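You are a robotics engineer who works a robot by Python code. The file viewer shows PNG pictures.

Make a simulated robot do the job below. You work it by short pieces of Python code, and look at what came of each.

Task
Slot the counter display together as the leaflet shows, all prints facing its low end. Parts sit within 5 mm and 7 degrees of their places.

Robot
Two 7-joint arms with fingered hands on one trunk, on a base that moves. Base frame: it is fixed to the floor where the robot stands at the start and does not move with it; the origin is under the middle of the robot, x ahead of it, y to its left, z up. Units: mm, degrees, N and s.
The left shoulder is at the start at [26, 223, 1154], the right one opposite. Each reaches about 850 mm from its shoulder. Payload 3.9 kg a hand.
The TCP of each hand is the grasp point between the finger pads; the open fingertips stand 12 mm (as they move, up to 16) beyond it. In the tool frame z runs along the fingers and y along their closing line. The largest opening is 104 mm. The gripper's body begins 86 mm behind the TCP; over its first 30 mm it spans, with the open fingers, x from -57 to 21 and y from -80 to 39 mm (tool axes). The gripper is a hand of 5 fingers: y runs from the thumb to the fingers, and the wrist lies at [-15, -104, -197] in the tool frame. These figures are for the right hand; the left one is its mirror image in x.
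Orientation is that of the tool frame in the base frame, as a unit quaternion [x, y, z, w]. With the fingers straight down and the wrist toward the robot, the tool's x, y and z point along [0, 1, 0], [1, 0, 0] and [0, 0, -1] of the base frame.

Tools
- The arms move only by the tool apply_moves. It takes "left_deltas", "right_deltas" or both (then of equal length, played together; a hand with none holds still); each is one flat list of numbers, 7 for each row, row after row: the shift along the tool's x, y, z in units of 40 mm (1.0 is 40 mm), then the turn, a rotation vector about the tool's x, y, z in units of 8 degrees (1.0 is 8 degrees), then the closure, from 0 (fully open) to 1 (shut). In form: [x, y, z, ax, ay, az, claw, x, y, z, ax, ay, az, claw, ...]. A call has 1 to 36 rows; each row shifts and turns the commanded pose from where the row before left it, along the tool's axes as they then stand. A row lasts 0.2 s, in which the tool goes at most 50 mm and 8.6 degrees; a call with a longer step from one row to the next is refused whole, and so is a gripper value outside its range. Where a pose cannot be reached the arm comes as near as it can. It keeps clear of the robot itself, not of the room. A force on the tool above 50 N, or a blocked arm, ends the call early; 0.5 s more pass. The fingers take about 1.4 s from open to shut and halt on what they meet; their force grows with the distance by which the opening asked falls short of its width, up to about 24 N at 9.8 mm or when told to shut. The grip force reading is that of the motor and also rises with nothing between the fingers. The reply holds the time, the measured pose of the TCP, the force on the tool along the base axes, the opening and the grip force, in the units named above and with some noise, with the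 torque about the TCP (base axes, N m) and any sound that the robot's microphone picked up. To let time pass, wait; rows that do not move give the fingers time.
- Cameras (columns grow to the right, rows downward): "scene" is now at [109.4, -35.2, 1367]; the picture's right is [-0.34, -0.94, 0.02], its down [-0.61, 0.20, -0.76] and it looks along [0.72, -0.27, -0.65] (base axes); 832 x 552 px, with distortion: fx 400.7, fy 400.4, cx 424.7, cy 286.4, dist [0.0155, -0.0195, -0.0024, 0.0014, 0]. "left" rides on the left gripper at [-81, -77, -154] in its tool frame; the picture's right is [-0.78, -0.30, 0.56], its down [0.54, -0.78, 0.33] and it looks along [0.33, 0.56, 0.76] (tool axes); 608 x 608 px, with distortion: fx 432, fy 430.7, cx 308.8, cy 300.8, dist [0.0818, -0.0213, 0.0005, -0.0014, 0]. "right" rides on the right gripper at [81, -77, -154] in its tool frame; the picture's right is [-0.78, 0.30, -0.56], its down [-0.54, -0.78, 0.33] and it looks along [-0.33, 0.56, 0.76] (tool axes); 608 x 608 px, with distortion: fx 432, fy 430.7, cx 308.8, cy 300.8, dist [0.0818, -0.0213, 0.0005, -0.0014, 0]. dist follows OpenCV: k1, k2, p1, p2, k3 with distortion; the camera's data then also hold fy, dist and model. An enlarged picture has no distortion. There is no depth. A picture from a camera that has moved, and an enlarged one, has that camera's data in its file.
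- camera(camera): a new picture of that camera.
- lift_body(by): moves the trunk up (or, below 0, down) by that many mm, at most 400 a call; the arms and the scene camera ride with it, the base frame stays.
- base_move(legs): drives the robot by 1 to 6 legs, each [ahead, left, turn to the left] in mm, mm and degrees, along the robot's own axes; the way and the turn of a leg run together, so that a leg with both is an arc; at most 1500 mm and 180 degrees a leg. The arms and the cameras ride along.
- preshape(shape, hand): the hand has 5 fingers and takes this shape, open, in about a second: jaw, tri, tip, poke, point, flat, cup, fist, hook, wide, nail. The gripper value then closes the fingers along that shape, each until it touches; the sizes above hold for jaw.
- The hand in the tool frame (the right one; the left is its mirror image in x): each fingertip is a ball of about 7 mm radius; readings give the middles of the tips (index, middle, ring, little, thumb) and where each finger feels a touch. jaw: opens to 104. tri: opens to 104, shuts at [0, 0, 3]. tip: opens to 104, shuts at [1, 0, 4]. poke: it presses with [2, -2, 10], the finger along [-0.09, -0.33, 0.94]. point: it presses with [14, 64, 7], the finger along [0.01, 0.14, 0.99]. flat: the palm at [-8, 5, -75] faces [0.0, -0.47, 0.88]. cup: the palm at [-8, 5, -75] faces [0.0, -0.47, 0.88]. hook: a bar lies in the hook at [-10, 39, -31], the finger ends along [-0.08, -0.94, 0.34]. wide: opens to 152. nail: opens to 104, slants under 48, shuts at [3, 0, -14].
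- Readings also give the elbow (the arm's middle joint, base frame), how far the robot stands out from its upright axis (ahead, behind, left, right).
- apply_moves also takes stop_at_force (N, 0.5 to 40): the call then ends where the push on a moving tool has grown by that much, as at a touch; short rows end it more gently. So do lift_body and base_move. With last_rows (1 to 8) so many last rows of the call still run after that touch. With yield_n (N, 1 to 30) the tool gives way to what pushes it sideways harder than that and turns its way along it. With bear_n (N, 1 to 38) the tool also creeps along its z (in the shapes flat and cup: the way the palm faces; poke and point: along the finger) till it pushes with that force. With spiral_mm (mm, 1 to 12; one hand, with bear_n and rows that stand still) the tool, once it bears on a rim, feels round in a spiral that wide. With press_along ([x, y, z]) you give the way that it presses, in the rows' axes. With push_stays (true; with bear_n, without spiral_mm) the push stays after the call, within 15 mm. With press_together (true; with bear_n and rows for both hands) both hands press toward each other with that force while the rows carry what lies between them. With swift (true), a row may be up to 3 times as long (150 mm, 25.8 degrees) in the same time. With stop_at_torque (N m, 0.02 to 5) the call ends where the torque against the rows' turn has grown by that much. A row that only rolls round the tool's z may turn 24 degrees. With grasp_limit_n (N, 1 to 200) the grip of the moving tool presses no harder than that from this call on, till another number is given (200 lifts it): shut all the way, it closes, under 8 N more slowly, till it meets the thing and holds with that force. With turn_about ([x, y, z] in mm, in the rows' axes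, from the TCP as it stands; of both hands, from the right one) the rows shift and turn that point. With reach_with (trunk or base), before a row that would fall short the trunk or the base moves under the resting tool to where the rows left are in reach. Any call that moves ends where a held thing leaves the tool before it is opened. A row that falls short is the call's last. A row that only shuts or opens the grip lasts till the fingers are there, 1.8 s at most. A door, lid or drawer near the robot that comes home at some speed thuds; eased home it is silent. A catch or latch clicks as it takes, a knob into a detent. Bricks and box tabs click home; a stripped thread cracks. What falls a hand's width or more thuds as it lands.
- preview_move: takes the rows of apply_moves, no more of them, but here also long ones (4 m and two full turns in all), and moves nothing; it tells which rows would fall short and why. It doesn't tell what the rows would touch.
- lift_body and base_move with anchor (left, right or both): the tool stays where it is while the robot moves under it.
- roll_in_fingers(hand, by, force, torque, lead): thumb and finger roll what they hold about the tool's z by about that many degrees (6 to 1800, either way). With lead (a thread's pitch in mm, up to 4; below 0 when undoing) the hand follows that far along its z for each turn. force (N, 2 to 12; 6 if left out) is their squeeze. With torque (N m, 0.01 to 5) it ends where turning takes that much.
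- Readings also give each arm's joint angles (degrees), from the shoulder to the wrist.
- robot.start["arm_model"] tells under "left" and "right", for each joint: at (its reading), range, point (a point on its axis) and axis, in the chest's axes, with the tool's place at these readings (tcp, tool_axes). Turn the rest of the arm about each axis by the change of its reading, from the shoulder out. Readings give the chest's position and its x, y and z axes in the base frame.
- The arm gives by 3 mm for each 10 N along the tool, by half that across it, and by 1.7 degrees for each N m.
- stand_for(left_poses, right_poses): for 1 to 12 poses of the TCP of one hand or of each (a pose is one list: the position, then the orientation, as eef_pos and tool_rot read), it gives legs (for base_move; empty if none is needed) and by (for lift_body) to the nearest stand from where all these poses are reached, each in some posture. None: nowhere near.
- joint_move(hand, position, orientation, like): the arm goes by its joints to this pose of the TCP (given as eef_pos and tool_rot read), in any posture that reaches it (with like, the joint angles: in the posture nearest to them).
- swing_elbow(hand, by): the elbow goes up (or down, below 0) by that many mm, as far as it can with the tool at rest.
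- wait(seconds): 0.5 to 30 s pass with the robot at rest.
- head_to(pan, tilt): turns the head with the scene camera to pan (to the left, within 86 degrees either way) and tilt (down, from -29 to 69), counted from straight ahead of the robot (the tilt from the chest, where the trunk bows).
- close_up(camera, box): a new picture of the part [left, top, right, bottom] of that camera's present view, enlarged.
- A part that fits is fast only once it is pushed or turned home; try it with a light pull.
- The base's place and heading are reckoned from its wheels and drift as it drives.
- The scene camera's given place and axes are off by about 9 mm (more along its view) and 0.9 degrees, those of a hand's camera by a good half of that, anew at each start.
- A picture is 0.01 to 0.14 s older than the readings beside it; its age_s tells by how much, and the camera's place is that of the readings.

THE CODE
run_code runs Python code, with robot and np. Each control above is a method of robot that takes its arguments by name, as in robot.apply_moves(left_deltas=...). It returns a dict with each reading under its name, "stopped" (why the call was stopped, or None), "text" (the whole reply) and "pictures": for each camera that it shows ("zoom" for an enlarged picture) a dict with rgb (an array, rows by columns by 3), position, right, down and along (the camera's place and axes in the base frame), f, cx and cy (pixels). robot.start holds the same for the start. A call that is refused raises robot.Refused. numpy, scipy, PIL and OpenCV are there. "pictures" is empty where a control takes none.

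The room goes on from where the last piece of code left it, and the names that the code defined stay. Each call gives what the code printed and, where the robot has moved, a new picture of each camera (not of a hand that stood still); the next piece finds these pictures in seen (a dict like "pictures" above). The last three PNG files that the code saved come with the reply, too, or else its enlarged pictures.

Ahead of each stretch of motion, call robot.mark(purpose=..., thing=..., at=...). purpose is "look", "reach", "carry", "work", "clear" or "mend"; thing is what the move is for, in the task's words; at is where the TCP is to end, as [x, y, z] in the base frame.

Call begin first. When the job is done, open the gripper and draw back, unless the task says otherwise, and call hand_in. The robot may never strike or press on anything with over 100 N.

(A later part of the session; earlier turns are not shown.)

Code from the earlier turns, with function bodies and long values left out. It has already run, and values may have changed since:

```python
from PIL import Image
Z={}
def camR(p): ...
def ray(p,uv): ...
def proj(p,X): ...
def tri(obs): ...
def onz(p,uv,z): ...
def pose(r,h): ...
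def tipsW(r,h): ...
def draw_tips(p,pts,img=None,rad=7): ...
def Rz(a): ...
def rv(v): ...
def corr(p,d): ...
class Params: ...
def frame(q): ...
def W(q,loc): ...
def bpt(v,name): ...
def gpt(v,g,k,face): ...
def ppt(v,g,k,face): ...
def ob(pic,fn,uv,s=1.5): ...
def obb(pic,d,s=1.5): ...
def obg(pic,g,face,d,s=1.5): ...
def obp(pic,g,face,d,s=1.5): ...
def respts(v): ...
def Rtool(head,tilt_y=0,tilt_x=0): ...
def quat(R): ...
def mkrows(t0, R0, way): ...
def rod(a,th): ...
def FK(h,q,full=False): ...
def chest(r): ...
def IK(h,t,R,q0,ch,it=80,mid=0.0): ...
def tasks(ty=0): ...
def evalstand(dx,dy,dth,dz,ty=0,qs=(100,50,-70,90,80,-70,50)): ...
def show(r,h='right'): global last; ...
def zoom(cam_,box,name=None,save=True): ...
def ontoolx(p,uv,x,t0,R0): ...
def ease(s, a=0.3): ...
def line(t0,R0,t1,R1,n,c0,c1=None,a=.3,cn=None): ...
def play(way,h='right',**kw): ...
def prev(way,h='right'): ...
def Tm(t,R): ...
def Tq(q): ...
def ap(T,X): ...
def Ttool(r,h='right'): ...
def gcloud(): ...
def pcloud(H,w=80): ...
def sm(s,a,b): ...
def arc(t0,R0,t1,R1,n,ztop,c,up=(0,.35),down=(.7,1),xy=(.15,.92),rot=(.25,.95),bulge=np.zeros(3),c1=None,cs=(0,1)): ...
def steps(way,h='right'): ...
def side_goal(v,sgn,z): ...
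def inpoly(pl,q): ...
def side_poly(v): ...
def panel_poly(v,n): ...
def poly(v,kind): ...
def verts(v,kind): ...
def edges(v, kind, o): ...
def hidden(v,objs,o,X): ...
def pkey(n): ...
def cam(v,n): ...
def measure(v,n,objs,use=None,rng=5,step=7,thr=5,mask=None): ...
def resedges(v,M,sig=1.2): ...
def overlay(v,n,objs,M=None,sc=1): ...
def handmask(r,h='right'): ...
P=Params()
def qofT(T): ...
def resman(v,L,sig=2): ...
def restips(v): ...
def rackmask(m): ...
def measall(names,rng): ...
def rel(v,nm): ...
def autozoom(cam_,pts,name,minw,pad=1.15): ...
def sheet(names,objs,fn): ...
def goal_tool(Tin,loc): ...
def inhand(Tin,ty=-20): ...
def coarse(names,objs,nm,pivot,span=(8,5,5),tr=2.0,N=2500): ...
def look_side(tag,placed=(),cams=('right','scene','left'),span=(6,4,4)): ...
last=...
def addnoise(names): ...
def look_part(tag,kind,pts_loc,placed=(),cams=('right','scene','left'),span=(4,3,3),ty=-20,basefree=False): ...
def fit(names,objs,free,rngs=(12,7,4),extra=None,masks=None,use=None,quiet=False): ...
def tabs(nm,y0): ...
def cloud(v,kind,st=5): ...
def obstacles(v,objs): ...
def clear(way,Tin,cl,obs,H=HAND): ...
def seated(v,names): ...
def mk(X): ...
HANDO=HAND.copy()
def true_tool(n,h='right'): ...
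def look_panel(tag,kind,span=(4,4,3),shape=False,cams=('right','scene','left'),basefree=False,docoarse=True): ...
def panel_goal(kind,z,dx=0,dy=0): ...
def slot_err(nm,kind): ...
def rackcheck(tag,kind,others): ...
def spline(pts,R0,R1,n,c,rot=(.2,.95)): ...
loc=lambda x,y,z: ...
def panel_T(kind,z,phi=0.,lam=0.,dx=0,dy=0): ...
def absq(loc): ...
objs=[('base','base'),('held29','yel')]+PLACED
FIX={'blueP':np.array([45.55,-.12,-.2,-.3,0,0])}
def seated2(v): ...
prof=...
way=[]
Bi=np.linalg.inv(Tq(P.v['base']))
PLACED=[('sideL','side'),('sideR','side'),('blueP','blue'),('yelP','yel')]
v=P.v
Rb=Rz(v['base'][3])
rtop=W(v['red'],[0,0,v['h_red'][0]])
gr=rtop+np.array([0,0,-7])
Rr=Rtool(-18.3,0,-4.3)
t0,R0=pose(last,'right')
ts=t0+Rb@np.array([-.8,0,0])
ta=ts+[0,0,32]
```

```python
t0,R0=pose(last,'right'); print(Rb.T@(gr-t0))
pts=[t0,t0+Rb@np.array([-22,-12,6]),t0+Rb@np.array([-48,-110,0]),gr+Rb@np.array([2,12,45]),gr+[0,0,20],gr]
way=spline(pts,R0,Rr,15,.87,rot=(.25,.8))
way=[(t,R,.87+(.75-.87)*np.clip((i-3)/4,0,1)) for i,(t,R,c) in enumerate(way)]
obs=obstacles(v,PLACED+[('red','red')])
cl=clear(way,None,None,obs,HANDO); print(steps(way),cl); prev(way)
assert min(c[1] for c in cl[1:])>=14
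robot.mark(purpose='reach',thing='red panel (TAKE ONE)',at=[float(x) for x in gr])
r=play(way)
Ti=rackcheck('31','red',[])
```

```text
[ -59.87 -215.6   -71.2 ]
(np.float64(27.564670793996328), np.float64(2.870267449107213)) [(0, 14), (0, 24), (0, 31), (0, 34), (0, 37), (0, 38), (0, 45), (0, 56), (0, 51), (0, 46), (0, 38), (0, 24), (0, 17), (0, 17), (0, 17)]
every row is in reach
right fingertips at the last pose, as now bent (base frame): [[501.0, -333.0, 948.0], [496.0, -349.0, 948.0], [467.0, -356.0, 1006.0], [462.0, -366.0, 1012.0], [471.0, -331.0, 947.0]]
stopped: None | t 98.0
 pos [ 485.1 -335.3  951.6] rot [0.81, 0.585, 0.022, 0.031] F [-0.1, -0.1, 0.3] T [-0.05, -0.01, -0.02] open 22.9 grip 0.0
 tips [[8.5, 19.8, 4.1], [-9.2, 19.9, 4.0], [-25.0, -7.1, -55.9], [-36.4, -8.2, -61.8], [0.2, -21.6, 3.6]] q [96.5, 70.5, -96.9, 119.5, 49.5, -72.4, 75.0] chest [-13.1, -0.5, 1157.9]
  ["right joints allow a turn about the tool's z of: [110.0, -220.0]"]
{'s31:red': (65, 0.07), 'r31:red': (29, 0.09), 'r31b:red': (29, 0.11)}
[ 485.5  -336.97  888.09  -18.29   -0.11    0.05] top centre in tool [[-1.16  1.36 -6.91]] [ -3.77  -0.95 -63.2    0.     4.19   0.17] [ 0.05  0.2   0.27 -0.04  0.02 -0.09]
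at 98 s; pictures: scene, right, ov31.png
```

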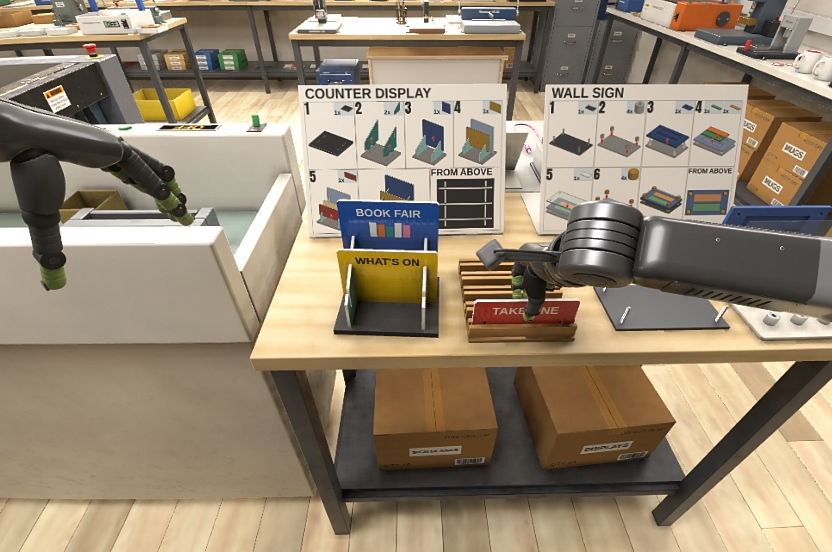

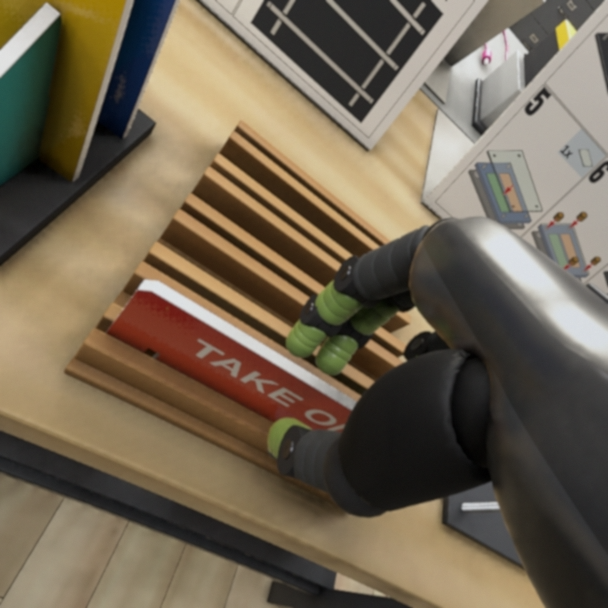

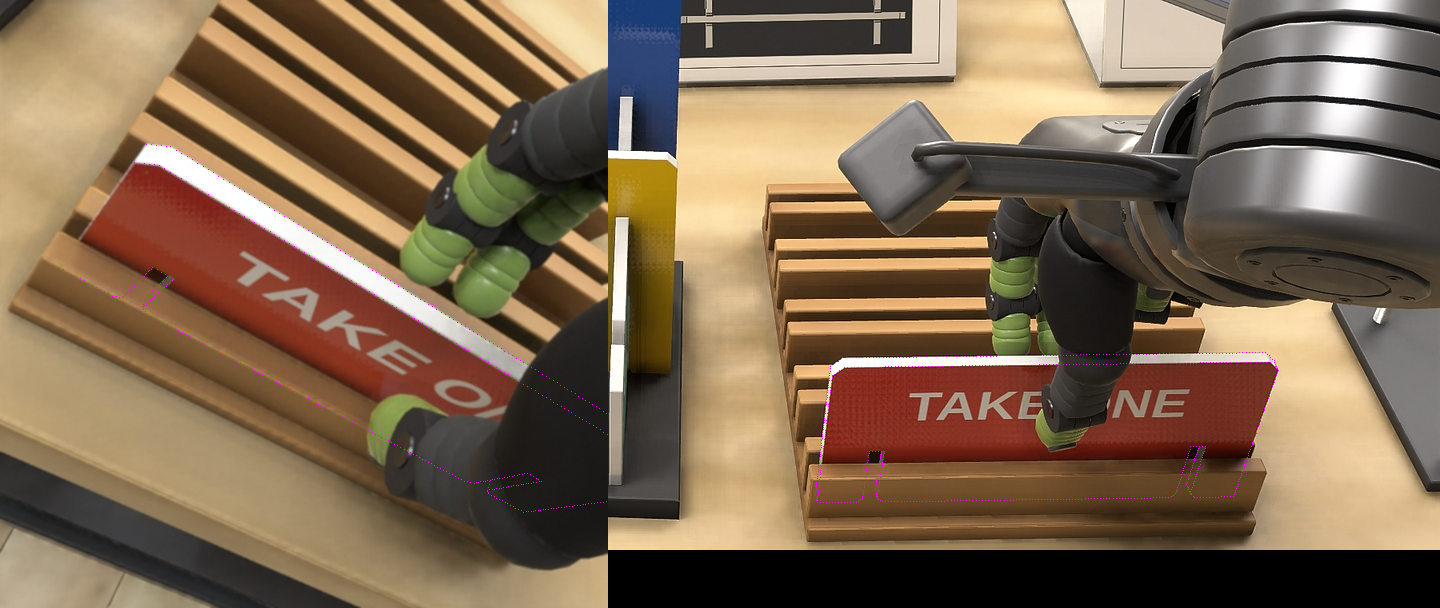

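```python
t0,R0=pose(last,'right'); tg=t0+R0@np.array([0,1.0,.8])
r=play([(tg,R0,.85)]+[(tg,R0,1.0)]*6,grasp_limit_n=9)
assert last['right_grasp_force']>6
v=P.v; Rb=Rz(v['base'][3])
Tin=np.linalg.inv(Ttool(last))@Tq(v['red']); print(inhand(Tin,0))
Tg=panel_T('red',75,-1.0); t0,R0=pose(last,'right'); te=Tg[:3,3]
print(Rb.T@(t0-te))
way=spline([t0,t0+[0,0,40],loc(-15,-200,-8),loc(-13,-150,7),loc(-8,-50,9),te],R0,Tg[:3,:3],16,1.0)
obs=obstacles(v,PLACED)
cl=clear(way,Tin,cloud(v,'red'),obs); print(steps(way),cl); prev(way)
assert min(c[0] for c in cl)>=12
robot.mark(purpose='carry',thing='red panel (TAKE ONE)',at=[float(x) for x in te-[0,0,75]])
r=play(way)
```

```text
stopped: None | t 100.1
 pos [ 486.2 -335.9  951.2] rot [0.811, 0.584, 0.022, 0.031] F [0.1, 0.2, 1.1] T [0.02, -0.02, -0.01] open 0.0 grip 9.1
 tips [[8.5, 7.2, 5.7], [-9.1, 7.7, 4.0], [-25.1, -6.5, -63.3], [-35.7, -7.1, -68.5], [-0.8, -7.7, 3.9]] q [96.4, 70.4, -96.9, 119.2, 49.4, -72.1, 75.0] chest [-13.2, -0.4, 1157.9]
  ['left_mean force: [0.0, 0.26, 0.11]', 'right_mean force: [-0.3, 0.02, 0.53]', 'right_touch: [[8.5, 2.0, 4.9], [-9.5, 2.0, 3.2], -, -, [0.1, -3.2, 4.1]]', "right joints allow a turn about the tool's z of: [110.0, -220.0]"]
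[ -5.11  -1.21 -62.91   0.2    4.24   0.1 ]
[ -14.47 -216.64  -77.9 ]
(np.float64(24.93370124411703), np.float64(0.6165919801994099)) [(76, 132), (76, 132), (76, 133), (75, 133), (64, 124), (50, 111), (34, 93), (27, 78), (27, 66), (26, 59), (25, 58), (24, 56), (20, 52), (16, 48), (14, 46), (14, 45)]
every row is in reach
right fingertips at the last pose, as now bent (base frame): [[590.0, -135.0, 1023.0], [585.0, -152.0, 1024.0], [559.0, -159.0, 1090.0], [555.0, -169.0, 1096.0], [573.0, -137.0, 1023.0]]
stopped: None | t 104.4
 pos [ 580.2 -141.  1026. ] rot [0.826, 0.562, 0.024, 0.037] F [0.7, -0.5, -0.4] T [0.02, 0.02, -0.02] open 0.0 grip 9.4
 tips [[9.3, 6.1, 5.0], [-9.1, 7.7, 4.0], [-25.3, -3.7, -66.3], [-36.9, -6.2, -71.6], [-1.0, -7.6, 3.8]] q [102.2, 30.9, -92.4, 95.7, 56.0, -88.7, 86.3] chest [-13.2, 0.1, 1160.6]
  ['right_touch: [[9.2, 1.2, 3.9], [-8.9, 3.6, 3.4], -, -, [0.6, -3.5, 3.5]]', "right joints allow a turn about the tool's z of: [110.0, -160.0]"]
at 104 s; pictures: scene, right
```

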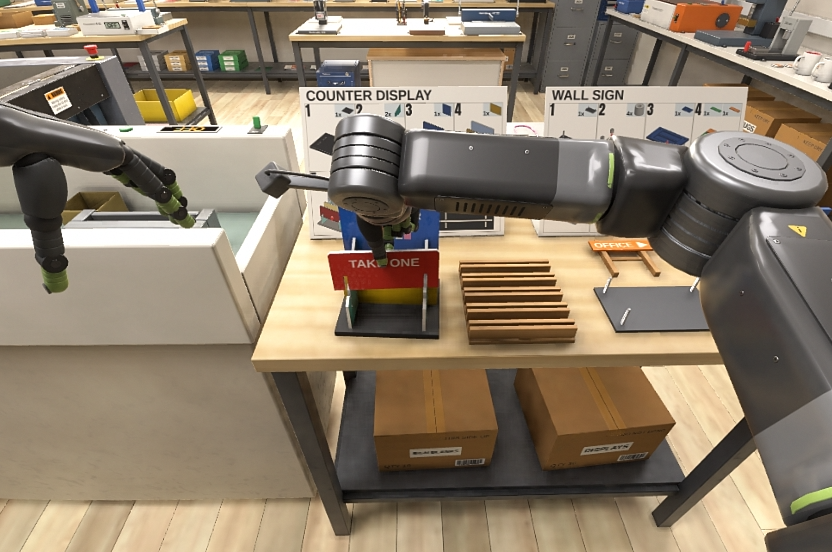

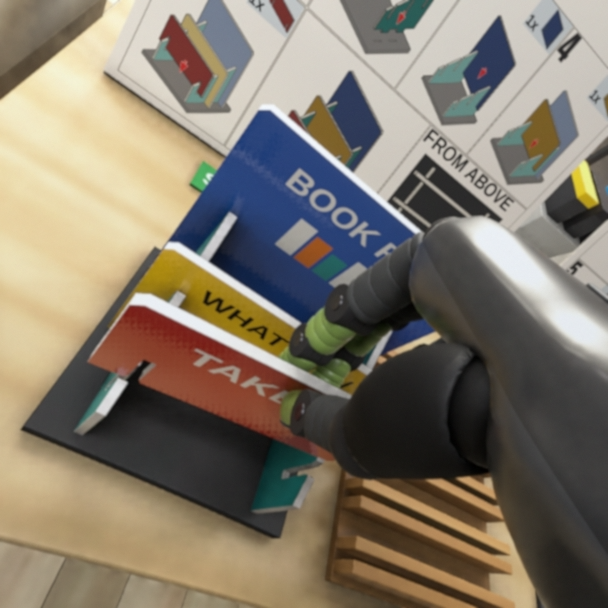

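```python
Tin=look_panel('32','red',span=(3,3,3),shape=True,basefree=True)
```

```text
base [ 621.19 -158.4   890.99  -21.91] held rel [-44.73  -1.47  73.8    4.79  -0.63  -0.54] sd [0.55 0.58 0.11 0.1  0.12 0.05] 
in hand [ -5.61  -2.19 -60.95   4.43   4.4   -0.04] cam offs [array([-0.59,  0.54,  0.02,  0.02, -0.02, -0.12]), array([ 0.25, -0.2 ,  0.16, -0.05,  0.  , -0.03]), array([-0.37,  0.83,  0.44,  0.09,  0.08, -0.09])] [69.83 27.45] [79.89  3.98 59.94  5.55  2.01]
sideL [ 0.71 59.86 -0.01 90.34 -0.   -0.01]
sideR [  0.96 -59.74  -0.05  90.39  -0.19  -0.08]
blueP [45.46 -0.14 -0.21 -0.27 -0.02 -0.  ]
yelP [ 0.92 -0.31 -0.23  0.03  0.02 -0.  ]
L,R: mouth [along, left, height], slot end [along, left, height]: [[-5.39, -1.31, 73.26, -5.71, -1.07, 100.71], [4.44, -0.93, 74.48, 4.16, -0.61, 101.93]]
at 104 s; pictures: none, as the robot has not moved
```

View /workdir/runs/start0/ov32.png

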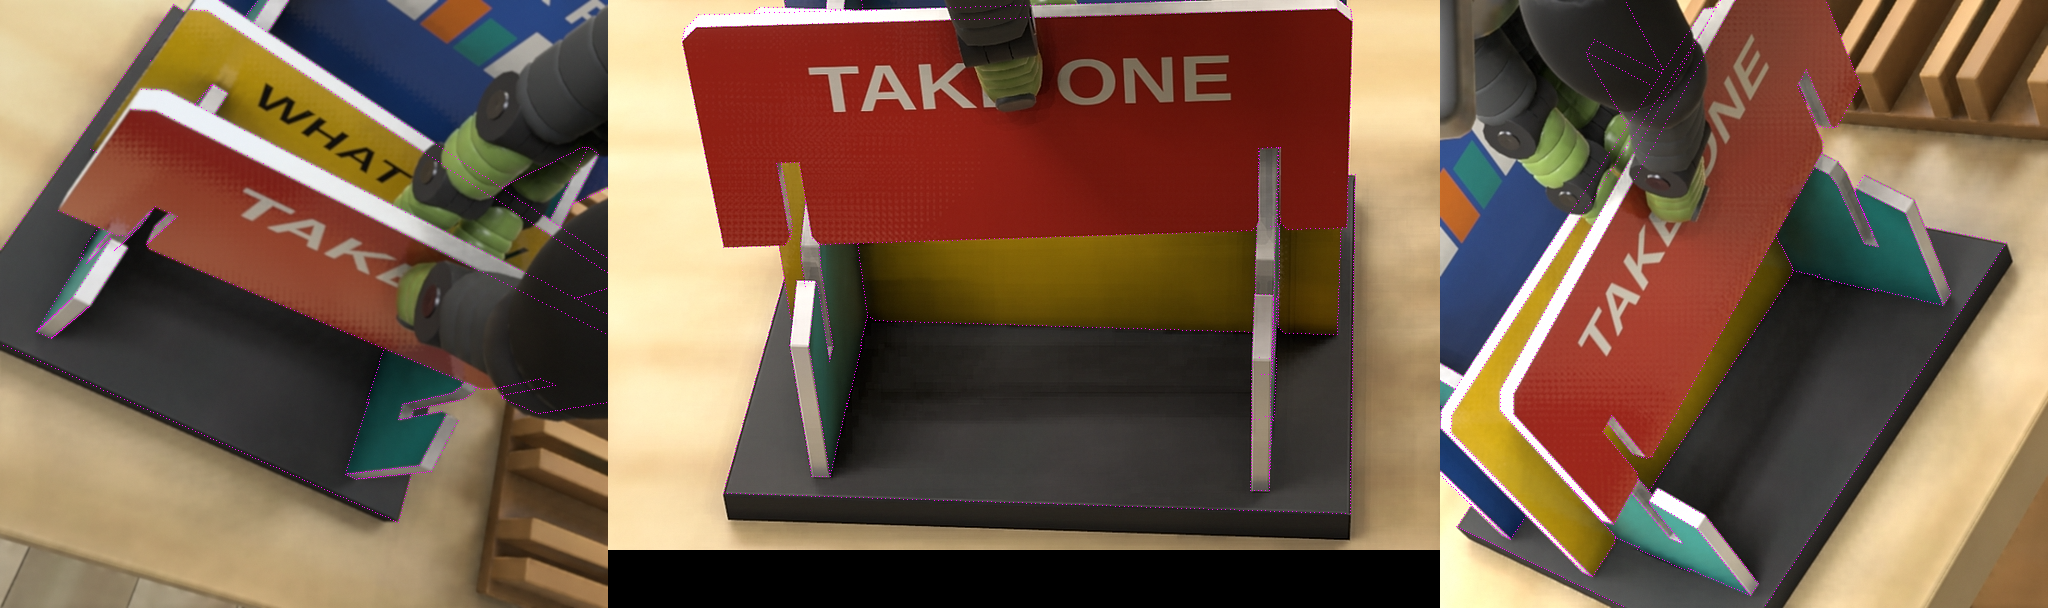

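```python
t0,R0=pose(last,'right')
T1=panel_T('red',67,-2.0); way=line(t0,R0,T1[:3,3],T1[:3,:3],4,1.0,a=0)
for z in [64,60,55,50,45,41,38]:
    T=panel_T('red',z,-2.0); way.append((T[:3,3],T[:3,:3],1.0))
print(steps(way))
r=play(way,stop_at_force=3.5)
Tin=look_panel('33','red',span=(4,2,2),basefree=True)
```

```text
(np.float64(5.0), np.float64(1.2257643195027401))
stopped: None | t 107.1
 pos [ 581.5 -139.7  991.3] rot [0.849, 0.525, 0.032, 0.046] F [-0.1, 0.0, -0.6] T [0.06, -0.01, 0.04] open 0.0 grip 9.0
 tips [[9.3, 6.1, 5.0], [-9.1, 7.7, 4.0], [-25.3, -3.7, -66.3], [-36.9, -6.2, -71.6], [-0.1, -7.9, 4.8]] q [98.4, 29.6, -94.1, 96.0, 51.2, -90.1, 93.6] chest [-13.1, 0.2, 1160.6]
  ['right_touch: [[8.0, 1.8, 5.1], [-8.6, 2.8, 2.8], -, -, [-0.5, -3.0, 4.2]]', "right joints allow a turn about the tool's z of: [110.0, -170.0]"]
base [ 621.42 -158.58  890.99  -21.89] held rel [-42.05  -0.57  38.46  -1.6   -3.25   0.06] sd [0.56 0.59 0.09 0.1  0.06 0.06] 
in hand [ -4.64  -3.4  -61.69   3.05   3.18   0.05] cam offs [array([ 0.93,  0.88,  0.43, -0.13, -0.06, -0.16]), array([ 0.04, -0.27,  0.2 , -0.05,  0.03, -0.05]), array([-0.03,  1.21,  0.15,  0.13,  0.04, -0.13])] [69.83 27.45] [79.89  3.98 59.94  5.55  2.01]
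sideL [ 0.4  59.84  0.03 90.32 -0.04  0.03]
sideR [  0.52 -59.6    0.01  90.52  -0.34   0.01]
blueP [45.45 -0.21 -0.21 -0.27 -0.01  0.  ]
yelP [ 0.78 -0.32 -0.25  0.02 -0.   -0.  ]
L,R: mouth [along, left, height], slot end [along, left, height]: [[4.24, -0.25, 38.47, 2.67, -0.2, 65.88], [0.79, -0.26, 38.39, -0.77, -0.06, 65.8]]
at 107 s; pictures: scene, right
```

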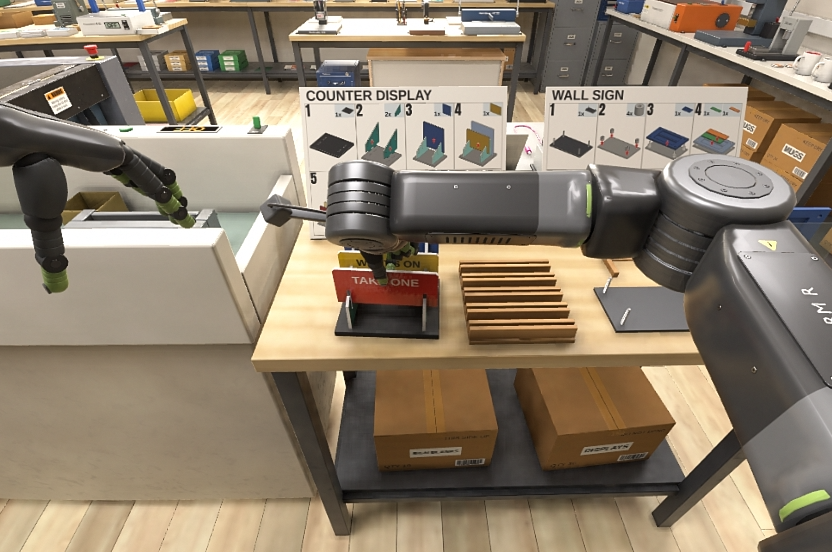

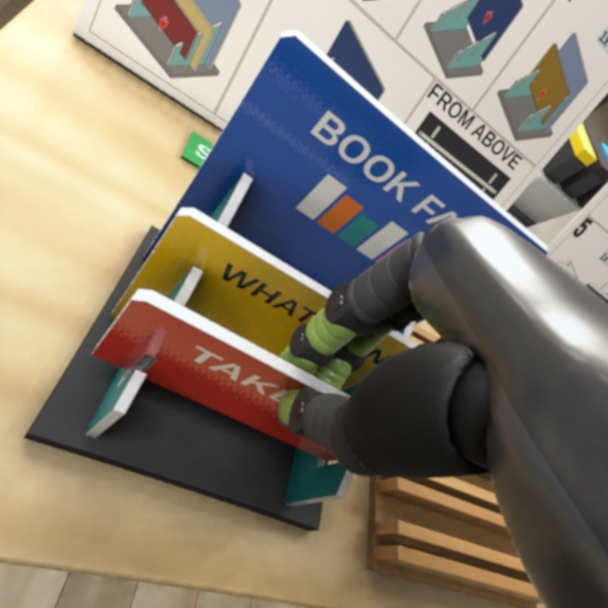

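```python
t0,R0=pose(last,'right')
T1=panel_T('red',36.5,-3.0,dx=.2); way=line(t0,R0,T1[:3,3],T1[:3,:3],2,1.0,a=0)
r=play(way)
Tin=look_panel('34','red',span=(2,2,2),basefree=True)
```

```text
stopped: None | t 107.8
 pos [ 581.3 -139.5  989.1] rot [0.841, 0.538, 0.033, 0.044] F [0.6, -0.7, -0.2] T [-0.02, 0.02, 0.0] open 0.0 grip 8.9
 tips [[9.3, 6.1, 5.0], [-9.1, 7.7, 4.0], [-25.3, -3.7, -66.3], [-36.9, -6.2, -71.6], [-0.1, -7.9, 4.8]] q [98.2, 29.9, -94.1, 96.3, 51.0, -88.9, 92.4] chest [-13.2, 0.0, 1160.6]
  ['right_touch: [[8.4, 2.0, 5.1], [-8.6, 2.9, 3.1], -, -, [0.2, -3.1, 4.2]]', "right joints allow a turn about the tool's z of: [110.0, -170.0]"]
base [ 621.07 -159.03  890.99  -21.93] held rel [-42.22  -0.51  36.63  -0.03  -3.19  -1.12] sd [0.56 0.59 0.09 0.1  0.06 0.06] 
in hand [ -4.59  -4.17 -61.31   2.82   3.12  -1.28] cam offs [array([-1.17, -0.28,  0.61, -0.19, -0.02, -0.03]), array([ 0.53, -0.21,  0.04, -0.06,  0.03, -0.02]), array([-0.03,  0.97,  0.07,  0.16,  0.06, -0.07])] [69.83 27.45] [79.89  3.98 59.94  5.55  2.01]
sideL [ 0.47 59.86  0.02 90.32  0.01  0.03]
sideR [  0.41 -59.62   0.06  90.46  -0.21   0.02]
blueP [45.48 -0.16 -0.21 -0.27 -0.   -0.  ]
yelP [ 0.79 -0.25 -0.25  0.01  0.01  0.  ]
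L,R: mouth [along, left, height], slot end [along, left, height]: [[2.43, -0.21, 35.42, 0.89, 0.33, 62.83], [2.3, -0.34, 37.74, 0.77, 0.31, 65.14]]
at 108 s; pictures: scene
```

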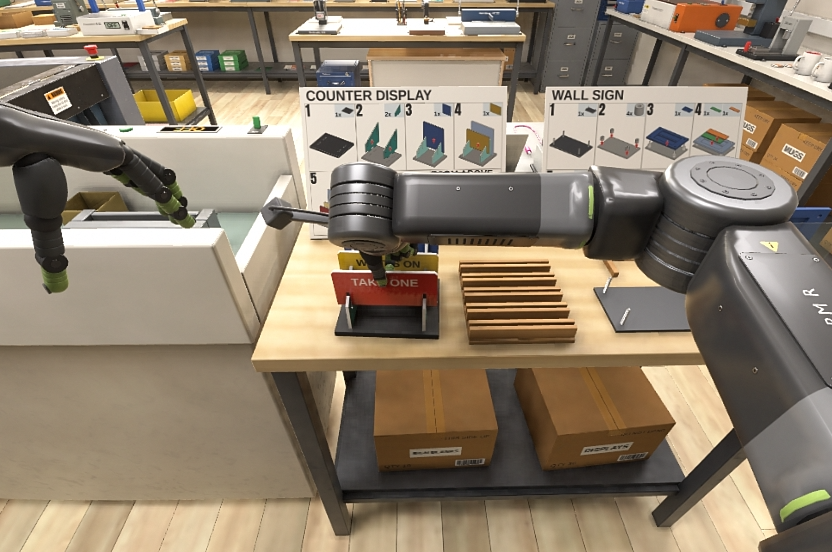

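```python
prof=[(35.5,-3,0),(33.5,-3,0),(31,-3,0),(28,-2.7,-.3),(25,-2.1,-1.5),(22,-1.4,-3.3),(18.5,-.7,-5.3),(15,-.2,-7.3),(11.5,0,-9.2),(8,0,-10.5),(4.5,0,-11),(2,0,-11),(0,0,-11),(-1.3,0,-11),(-2.6,0,-11),(-3.8,0,-11),(-5,0,-11)]
way=[]
for z,ph,la in prof:
    T=panel_T('red',z,ph,la,dx=.1); way.append((T[:3,3],T[:3,:3],1.0))
Bi=np.linalg.inv(Tq(P.v['base']))
print([ (ap(Bi@Tm(t,R),[[-9,44,-27],[-9,42,-45]])[:,[0,2]]).round(1).tolist() for t,R,c in way[::2]]); print(steps(way)); prev(way)
t0,R0=pose(last,'right')
robot.mark(purpose='carry',thing='red panel (TAKE ONE)',at=[float(x) for x in way[12][0]])
r=play(way,stop_at_force=4); print(pose(last,'right')[0]-t0)
Tin=np.linalg.inv(Ttool(last))@Tq(absq(panel_goal('red',max(0,36.6+(pose(last,'right')[0]-t0)[2]))+[0,0]))
Tin=look_panel('35','red',span=(2,2,2),basefree=True)
```

```text
[[[-4.4, 128.3], [-8.3, 145.9]], [[-4.4, 123.8], [-8.3, 141.4]], [[-4.3, 118.2], [-8.4, 135.9]], [[-5.1, 113.4], [-9.9, 130.9]], [[-6.9, 108.6], [-12.7, 125.7]], [[-8.1, 102.7], [-14.4, 119.7]], [[-8.1, 98.2], [-14.4, 115.2]], [[-8.1, 95.6], [-14.4, 112.6]], [[-8.1, 93.2], [-14.4, 110.2]]]
(np.float64(3.503135126207022), np.float64(1.700339817743762))
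every row is in reach
right fingertips at the last pose, as now bent (base frame): [[590.0, -135.0, 945.0], [584.0, -152.0, 946.0], [551.0, -156.0, 1010.0], [543.0, -166.0, 1014.0], [574.0, -137.0, 942.0]]
stopped: stopped in row 17 (right hand): the force on the tool changed by as much as was asked; the commanded pose now lies on the row's line, as far along as the tool got | t 111.8
 pos [ 579.5 -140.1  953. ] rot [0.839, 0.53, 0.073, 0.095] F [0.2, -0.6, 1.1] T [0.01, 0.01, -0.01] open 0.0 grip 9.2
 tips [[8.5, 7.0, 4.9], [-9.1, 7.7, 4.0], [-25.3, -3.7, -66.3], [-36.9, -6.2, -71.6], [-0.3, -7.4, 3.4]] q [95.7, 30.2, -99.4, 101.3, 40.1, -88.6, 101.3] chest [-11.3, 0.2, 1155.2]
  ['right_touch: [[7.9, 2.0, 4.4], [-9.2, 4.1, 3.2], -, -, [0.7, -1.6, 5.0]]', "right joints allow a turn about the tool's z of: [100.0, -230.0]", "stopped in row 17 (right hand): the force on the tool changed by as much as was asked; the commanded pose now lies on the row's line, as far along as the tool got"]
[ -1.8  -0.6 -36.1]
base [ 621.25 -159.43  890.99  -21.76] held rel [-43.7   -0.55   0.03   0.06  -1.51   0.06] sd [0.57 0.6  0.14 0.11 0.09 0.08] 
in hand [-12.32  -4.24 -60.71   3.7   12.25  -0.31] cam offs [array([ 0.26,  0.43,  0.2 , -0.05, -0.05, -0.01]), array([ 0.33,  0.08,  0.25, -0.01,  0.04, -0.01]), array([ 0.02,  1.18,  0.15,  0.2 ,  0.01, -0.05])] [69.83 27.45] [79.89  3.98 59.94  5.55  2.01]
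sideL [ 0.25 59.82  0.06 90.23 -0.07  0.06]
sideR [  0.33 -59.28  -0.02  90.83  -0.22  -0.01]
blueP [45.51  0.   -0.21 -0.29  0.   -0.  ]
yelP [ 0.83 -0.04 -0.25  0.01  0.01 -0.01]
L,R: mouth [along, left, height], slot end [along, left, height]: [[1.02, -0.26, -0.01, 0.27, -0.25, 27.43], [1.06, -0.58, -0.01, 0.34, -0.5, 27.44]]
at 112 s; pictures: scene, right
```

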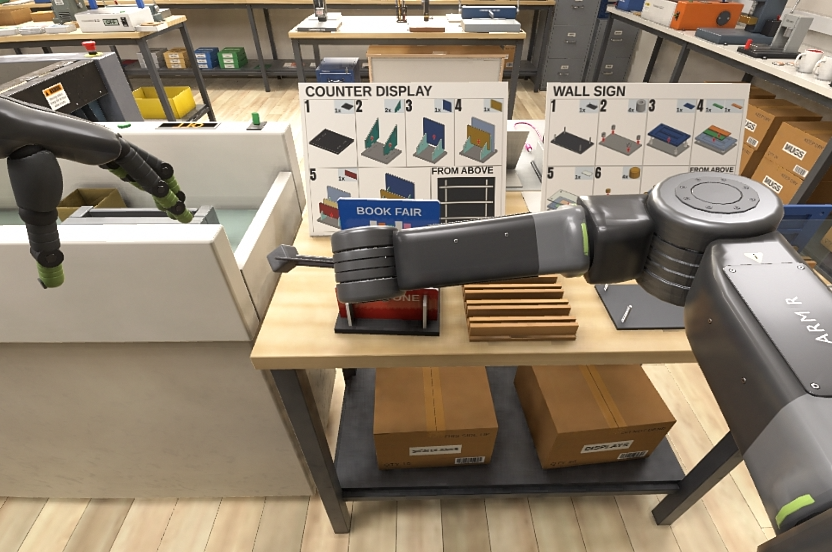

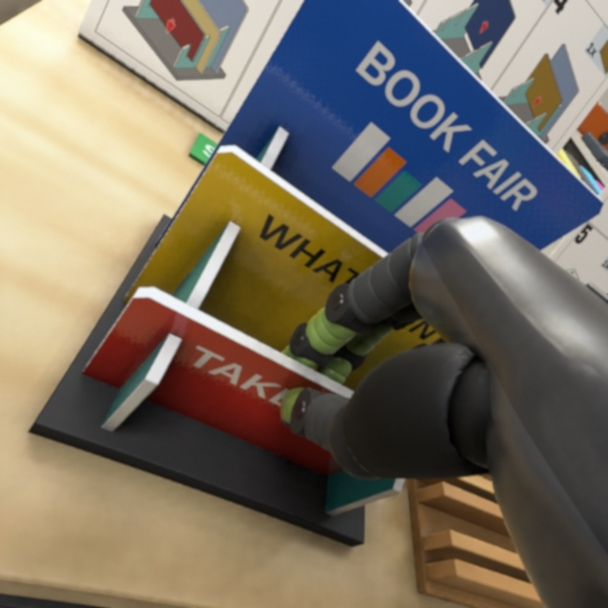

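```python
P.add('redP',P.v['held35'],[2,2,2,1.5,3,1]); PLACED=PLACED+[('redP','red')]
v=P.v; Rb=Rz(v['base'][3])
t0,R0=pose(last,'right'); ts=t0+Rb@np.array([-.8,0,0]); tend=np.array([450,-300,1110.])
pts=[ts,ts+[0,0,18],ts+[0,0,36],ts+Rb@np.array([-30,-20,80]),tend]
way=spline(pts,R0,Rtool(-18.3,0,-4),14,.87,rot=(.4,1))
way=[(t,R,.87*(1-np.clip((i-6)/7,0,1))) for i,(t,R,c) in enumerate(way)]
print(steps(way),clear(way,None,None,obstacles(v,PLACED),HANDO),[round(w[2],2) for w in way],[(Rb.T@(w[0]-ts)).round(0).tolist() for w in way]); prev(way)
robot.mark(purpose='clear',thing='counter display',at=[float(x) for x in tend])
r=play([(t0,R0,.87)]+way)
```

```text
(np.float64(31.283225757441066), np.float64(2.8071085160409126)) [(0, 14), (0, 15), (0, 21), (0, 40), (0, 66), (0, 84), (0, 99), (0, 113), (0, 125), (0, 137), (0, 152), (0, 166), (0, 175), (0, 178)] [np.float64(0.87), np.float64(0.87), np.float64(0.87), np.float64(0.87), np.float64(0.87), np.float64(0.87), np.float64(0.87), np.float64(0.75), np.float64(0.62), np.float64(0.5), np.float64(0.37), np.float64(0.25), np.float64(0.12), np.float64(0.0)] [[0.0, 0.0, 4.0], [0.0, 0.0, 16.0], [0.0, 0.0, 35.0], [-10.0, -6.0, 58.0], [-28.0, -18.0, 78.0], [-40.0, -31.0, 93.0], [-49.0, -48.0, 108.0], [-56.0, -68.0, 121.0], [-60.0, -93.0, 133.0], [-63.0, -121.0, 143.0], [-63.0, -152.0, 151.0], [-62.0, -176.0, 155.0], [-61.0, -191.0, 157.0], [-60.0, -197.0, 157.0]]
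every row is in reach
right fingertips at the last pose, as now bent (base frame): [[461.0, -295.0, 1104.0], [456.0, -312.0, 1105.0], [435.0, -322.0, 1174.0], [429.0, -333.0, 1179.0], [444.0, -300.0, 1105.0]]
stopped: None | t 116.3
 pos [ 451.2 -300.5 1106.6] rot [0.81, 0.586, 0.023, 0.029] F [-1.1, 0.1, 0.6] T [0.02, -0.03, 0.01] open 96.1 grip 0.1
 tips [[9.1, 54.5, 4.2], [-9.0, 56.9, 3.9], [-24.4, -6.7, -55.3], [-36.2, -8.7, -62.6], [-0.4, -58.1, 1.8]] q [109.6, 66.3, -81.3, 122.1, 68.9, -93.9, 69.9] chest [-13.9, -0.2, 1160.6]
  ["right joints allow a turn about the tool's z of: [120.0, -210.0]"]
at 116 s; pictures: scene, right
```

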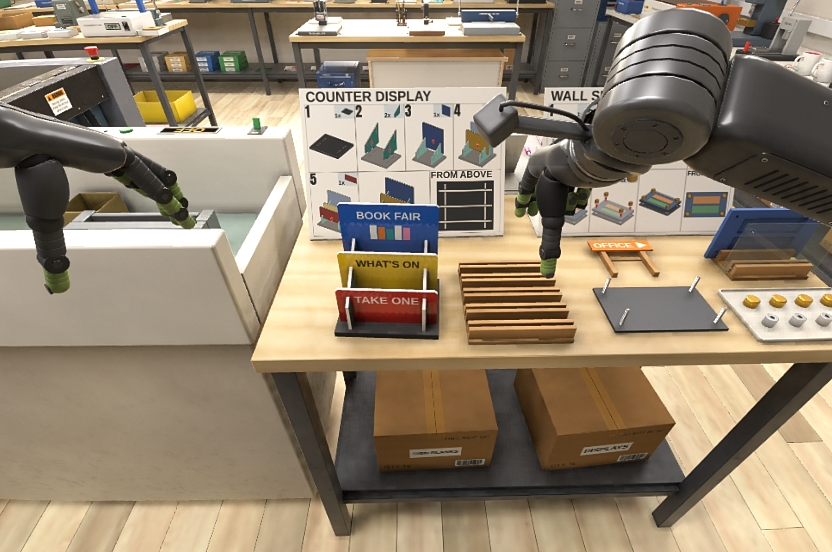

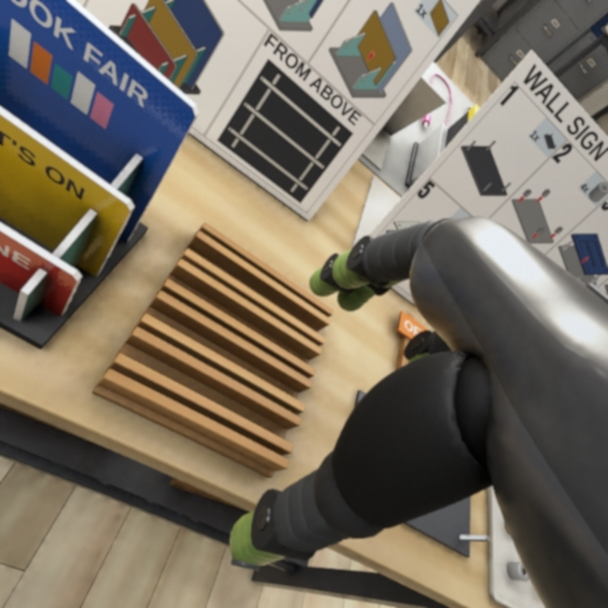

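```python
objs=[('base','base')]+PLACED
allp=np.vstack([ap(Tq(P.v[n]),verts(P.v,k)) for n,k in objs]); names=[]
for c_ in('right','scene','left'):
    autozoom(c_,allp,c_[0]+'F',139,1.08); names.append(c_[0]+'F')
autozoom('scene',ap(Tq(P.v['base']),[[-72,85,-10],[-72,-85,-10],[-45,80,70],[-45,-80,70]]),'sF2',139,1.05); names.append('sF2')
P.add('base',P.v['base'],[3,3,.01,2])
for n,_ in PLACED: P.add(n,P.v[n],[4,4,4,3,3,3])
fit(names,objs,[],rngs=(12,7),quiet=True)
fit(names,objs,[o[0] for o in objs],rngs=(6,3.5),quiet=True)
print('base',P.v['base'],'(start 620.6,-160.4,-22.1)')
for (n,_),nom in zip(PLACED,([0,60,0,90,0,0],[0,-60,0,90,0,0],[45,0,0,0,0,0],[0,0,0,0,0,0],[-45,0,0,0,0,0])): print(n,'error xyz, yaw/pitch/roll',rel(P.v,n)-nom)
Image.fromarray(Z['sF']['rgb']).save('final_s.png'); Image.fromarray(np.hstack([overlay(P.v,'lF',objs),overlay(P.v,'rF',objs)])).save('final_h.png')
```

```text
base [ 621.58 -158.92  890.99  -21.67] (start 620.6,-160.4,-22.1)
sideL error xyz, yaw/pitch/roll [ 0.04  0.08  0.56  0.36  0.03 -0.04]
sideR error xyz, yaw/pitch/roll [ 0.28  0.74  0.65  0.58 -0.31 -0.02]
blueP error xyz, yaw/pitch/roll [-1.17  0.97  0.24  0.28  0.33  0.1 ]
yelP error xyz, yaw/pitch/roll [ 0.42  0.38  0.28  0.12 -0.01  0.02]
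redP error xyz, yaw/pitch/roll [ 0.57 -0.4   0.2   0.15 -0.08  0.01]
at 119 s; pictures: final_s.png, final_h.png
```

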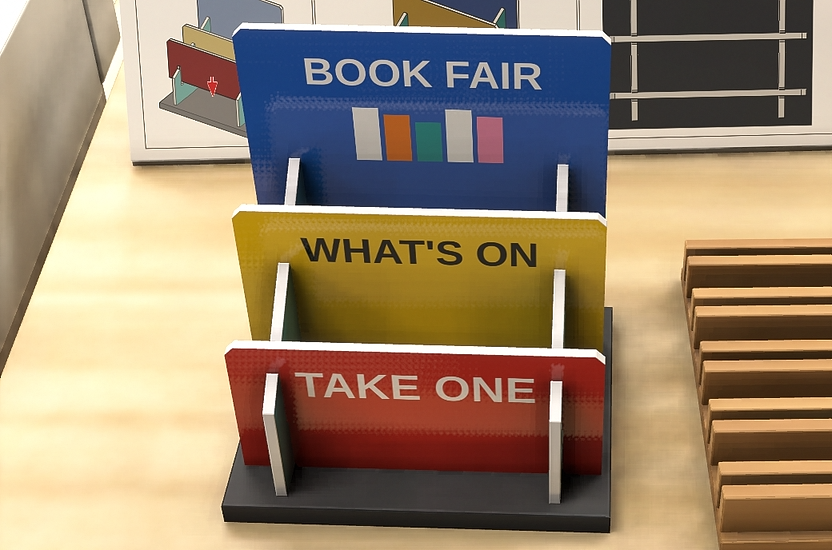

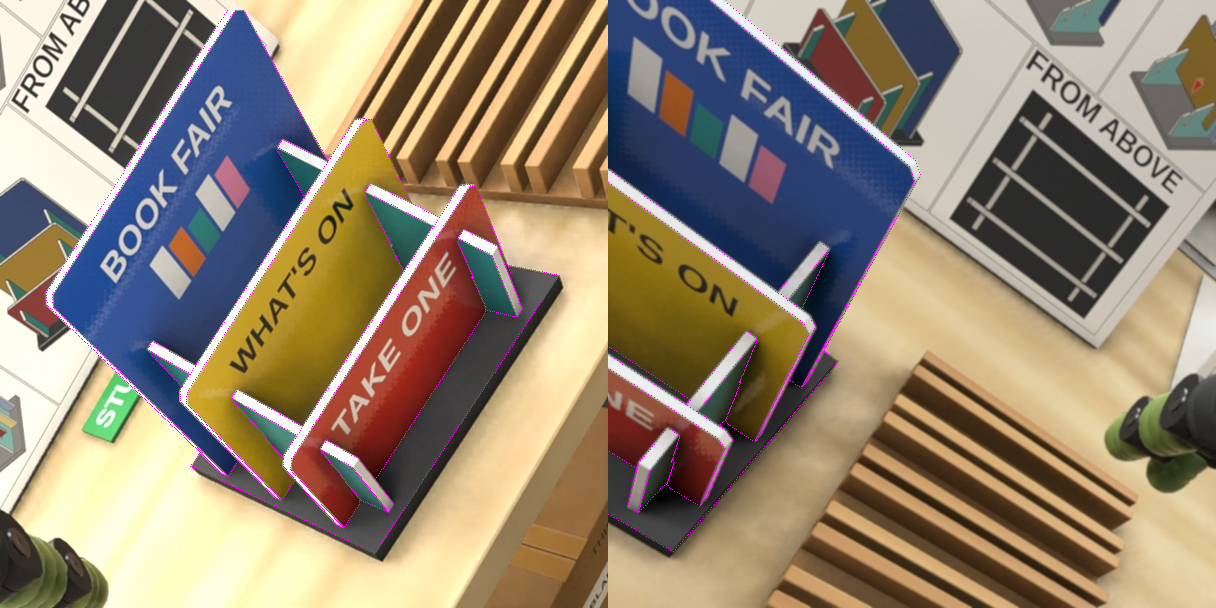

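Request:
hand_in()

```text
Handed in.
```

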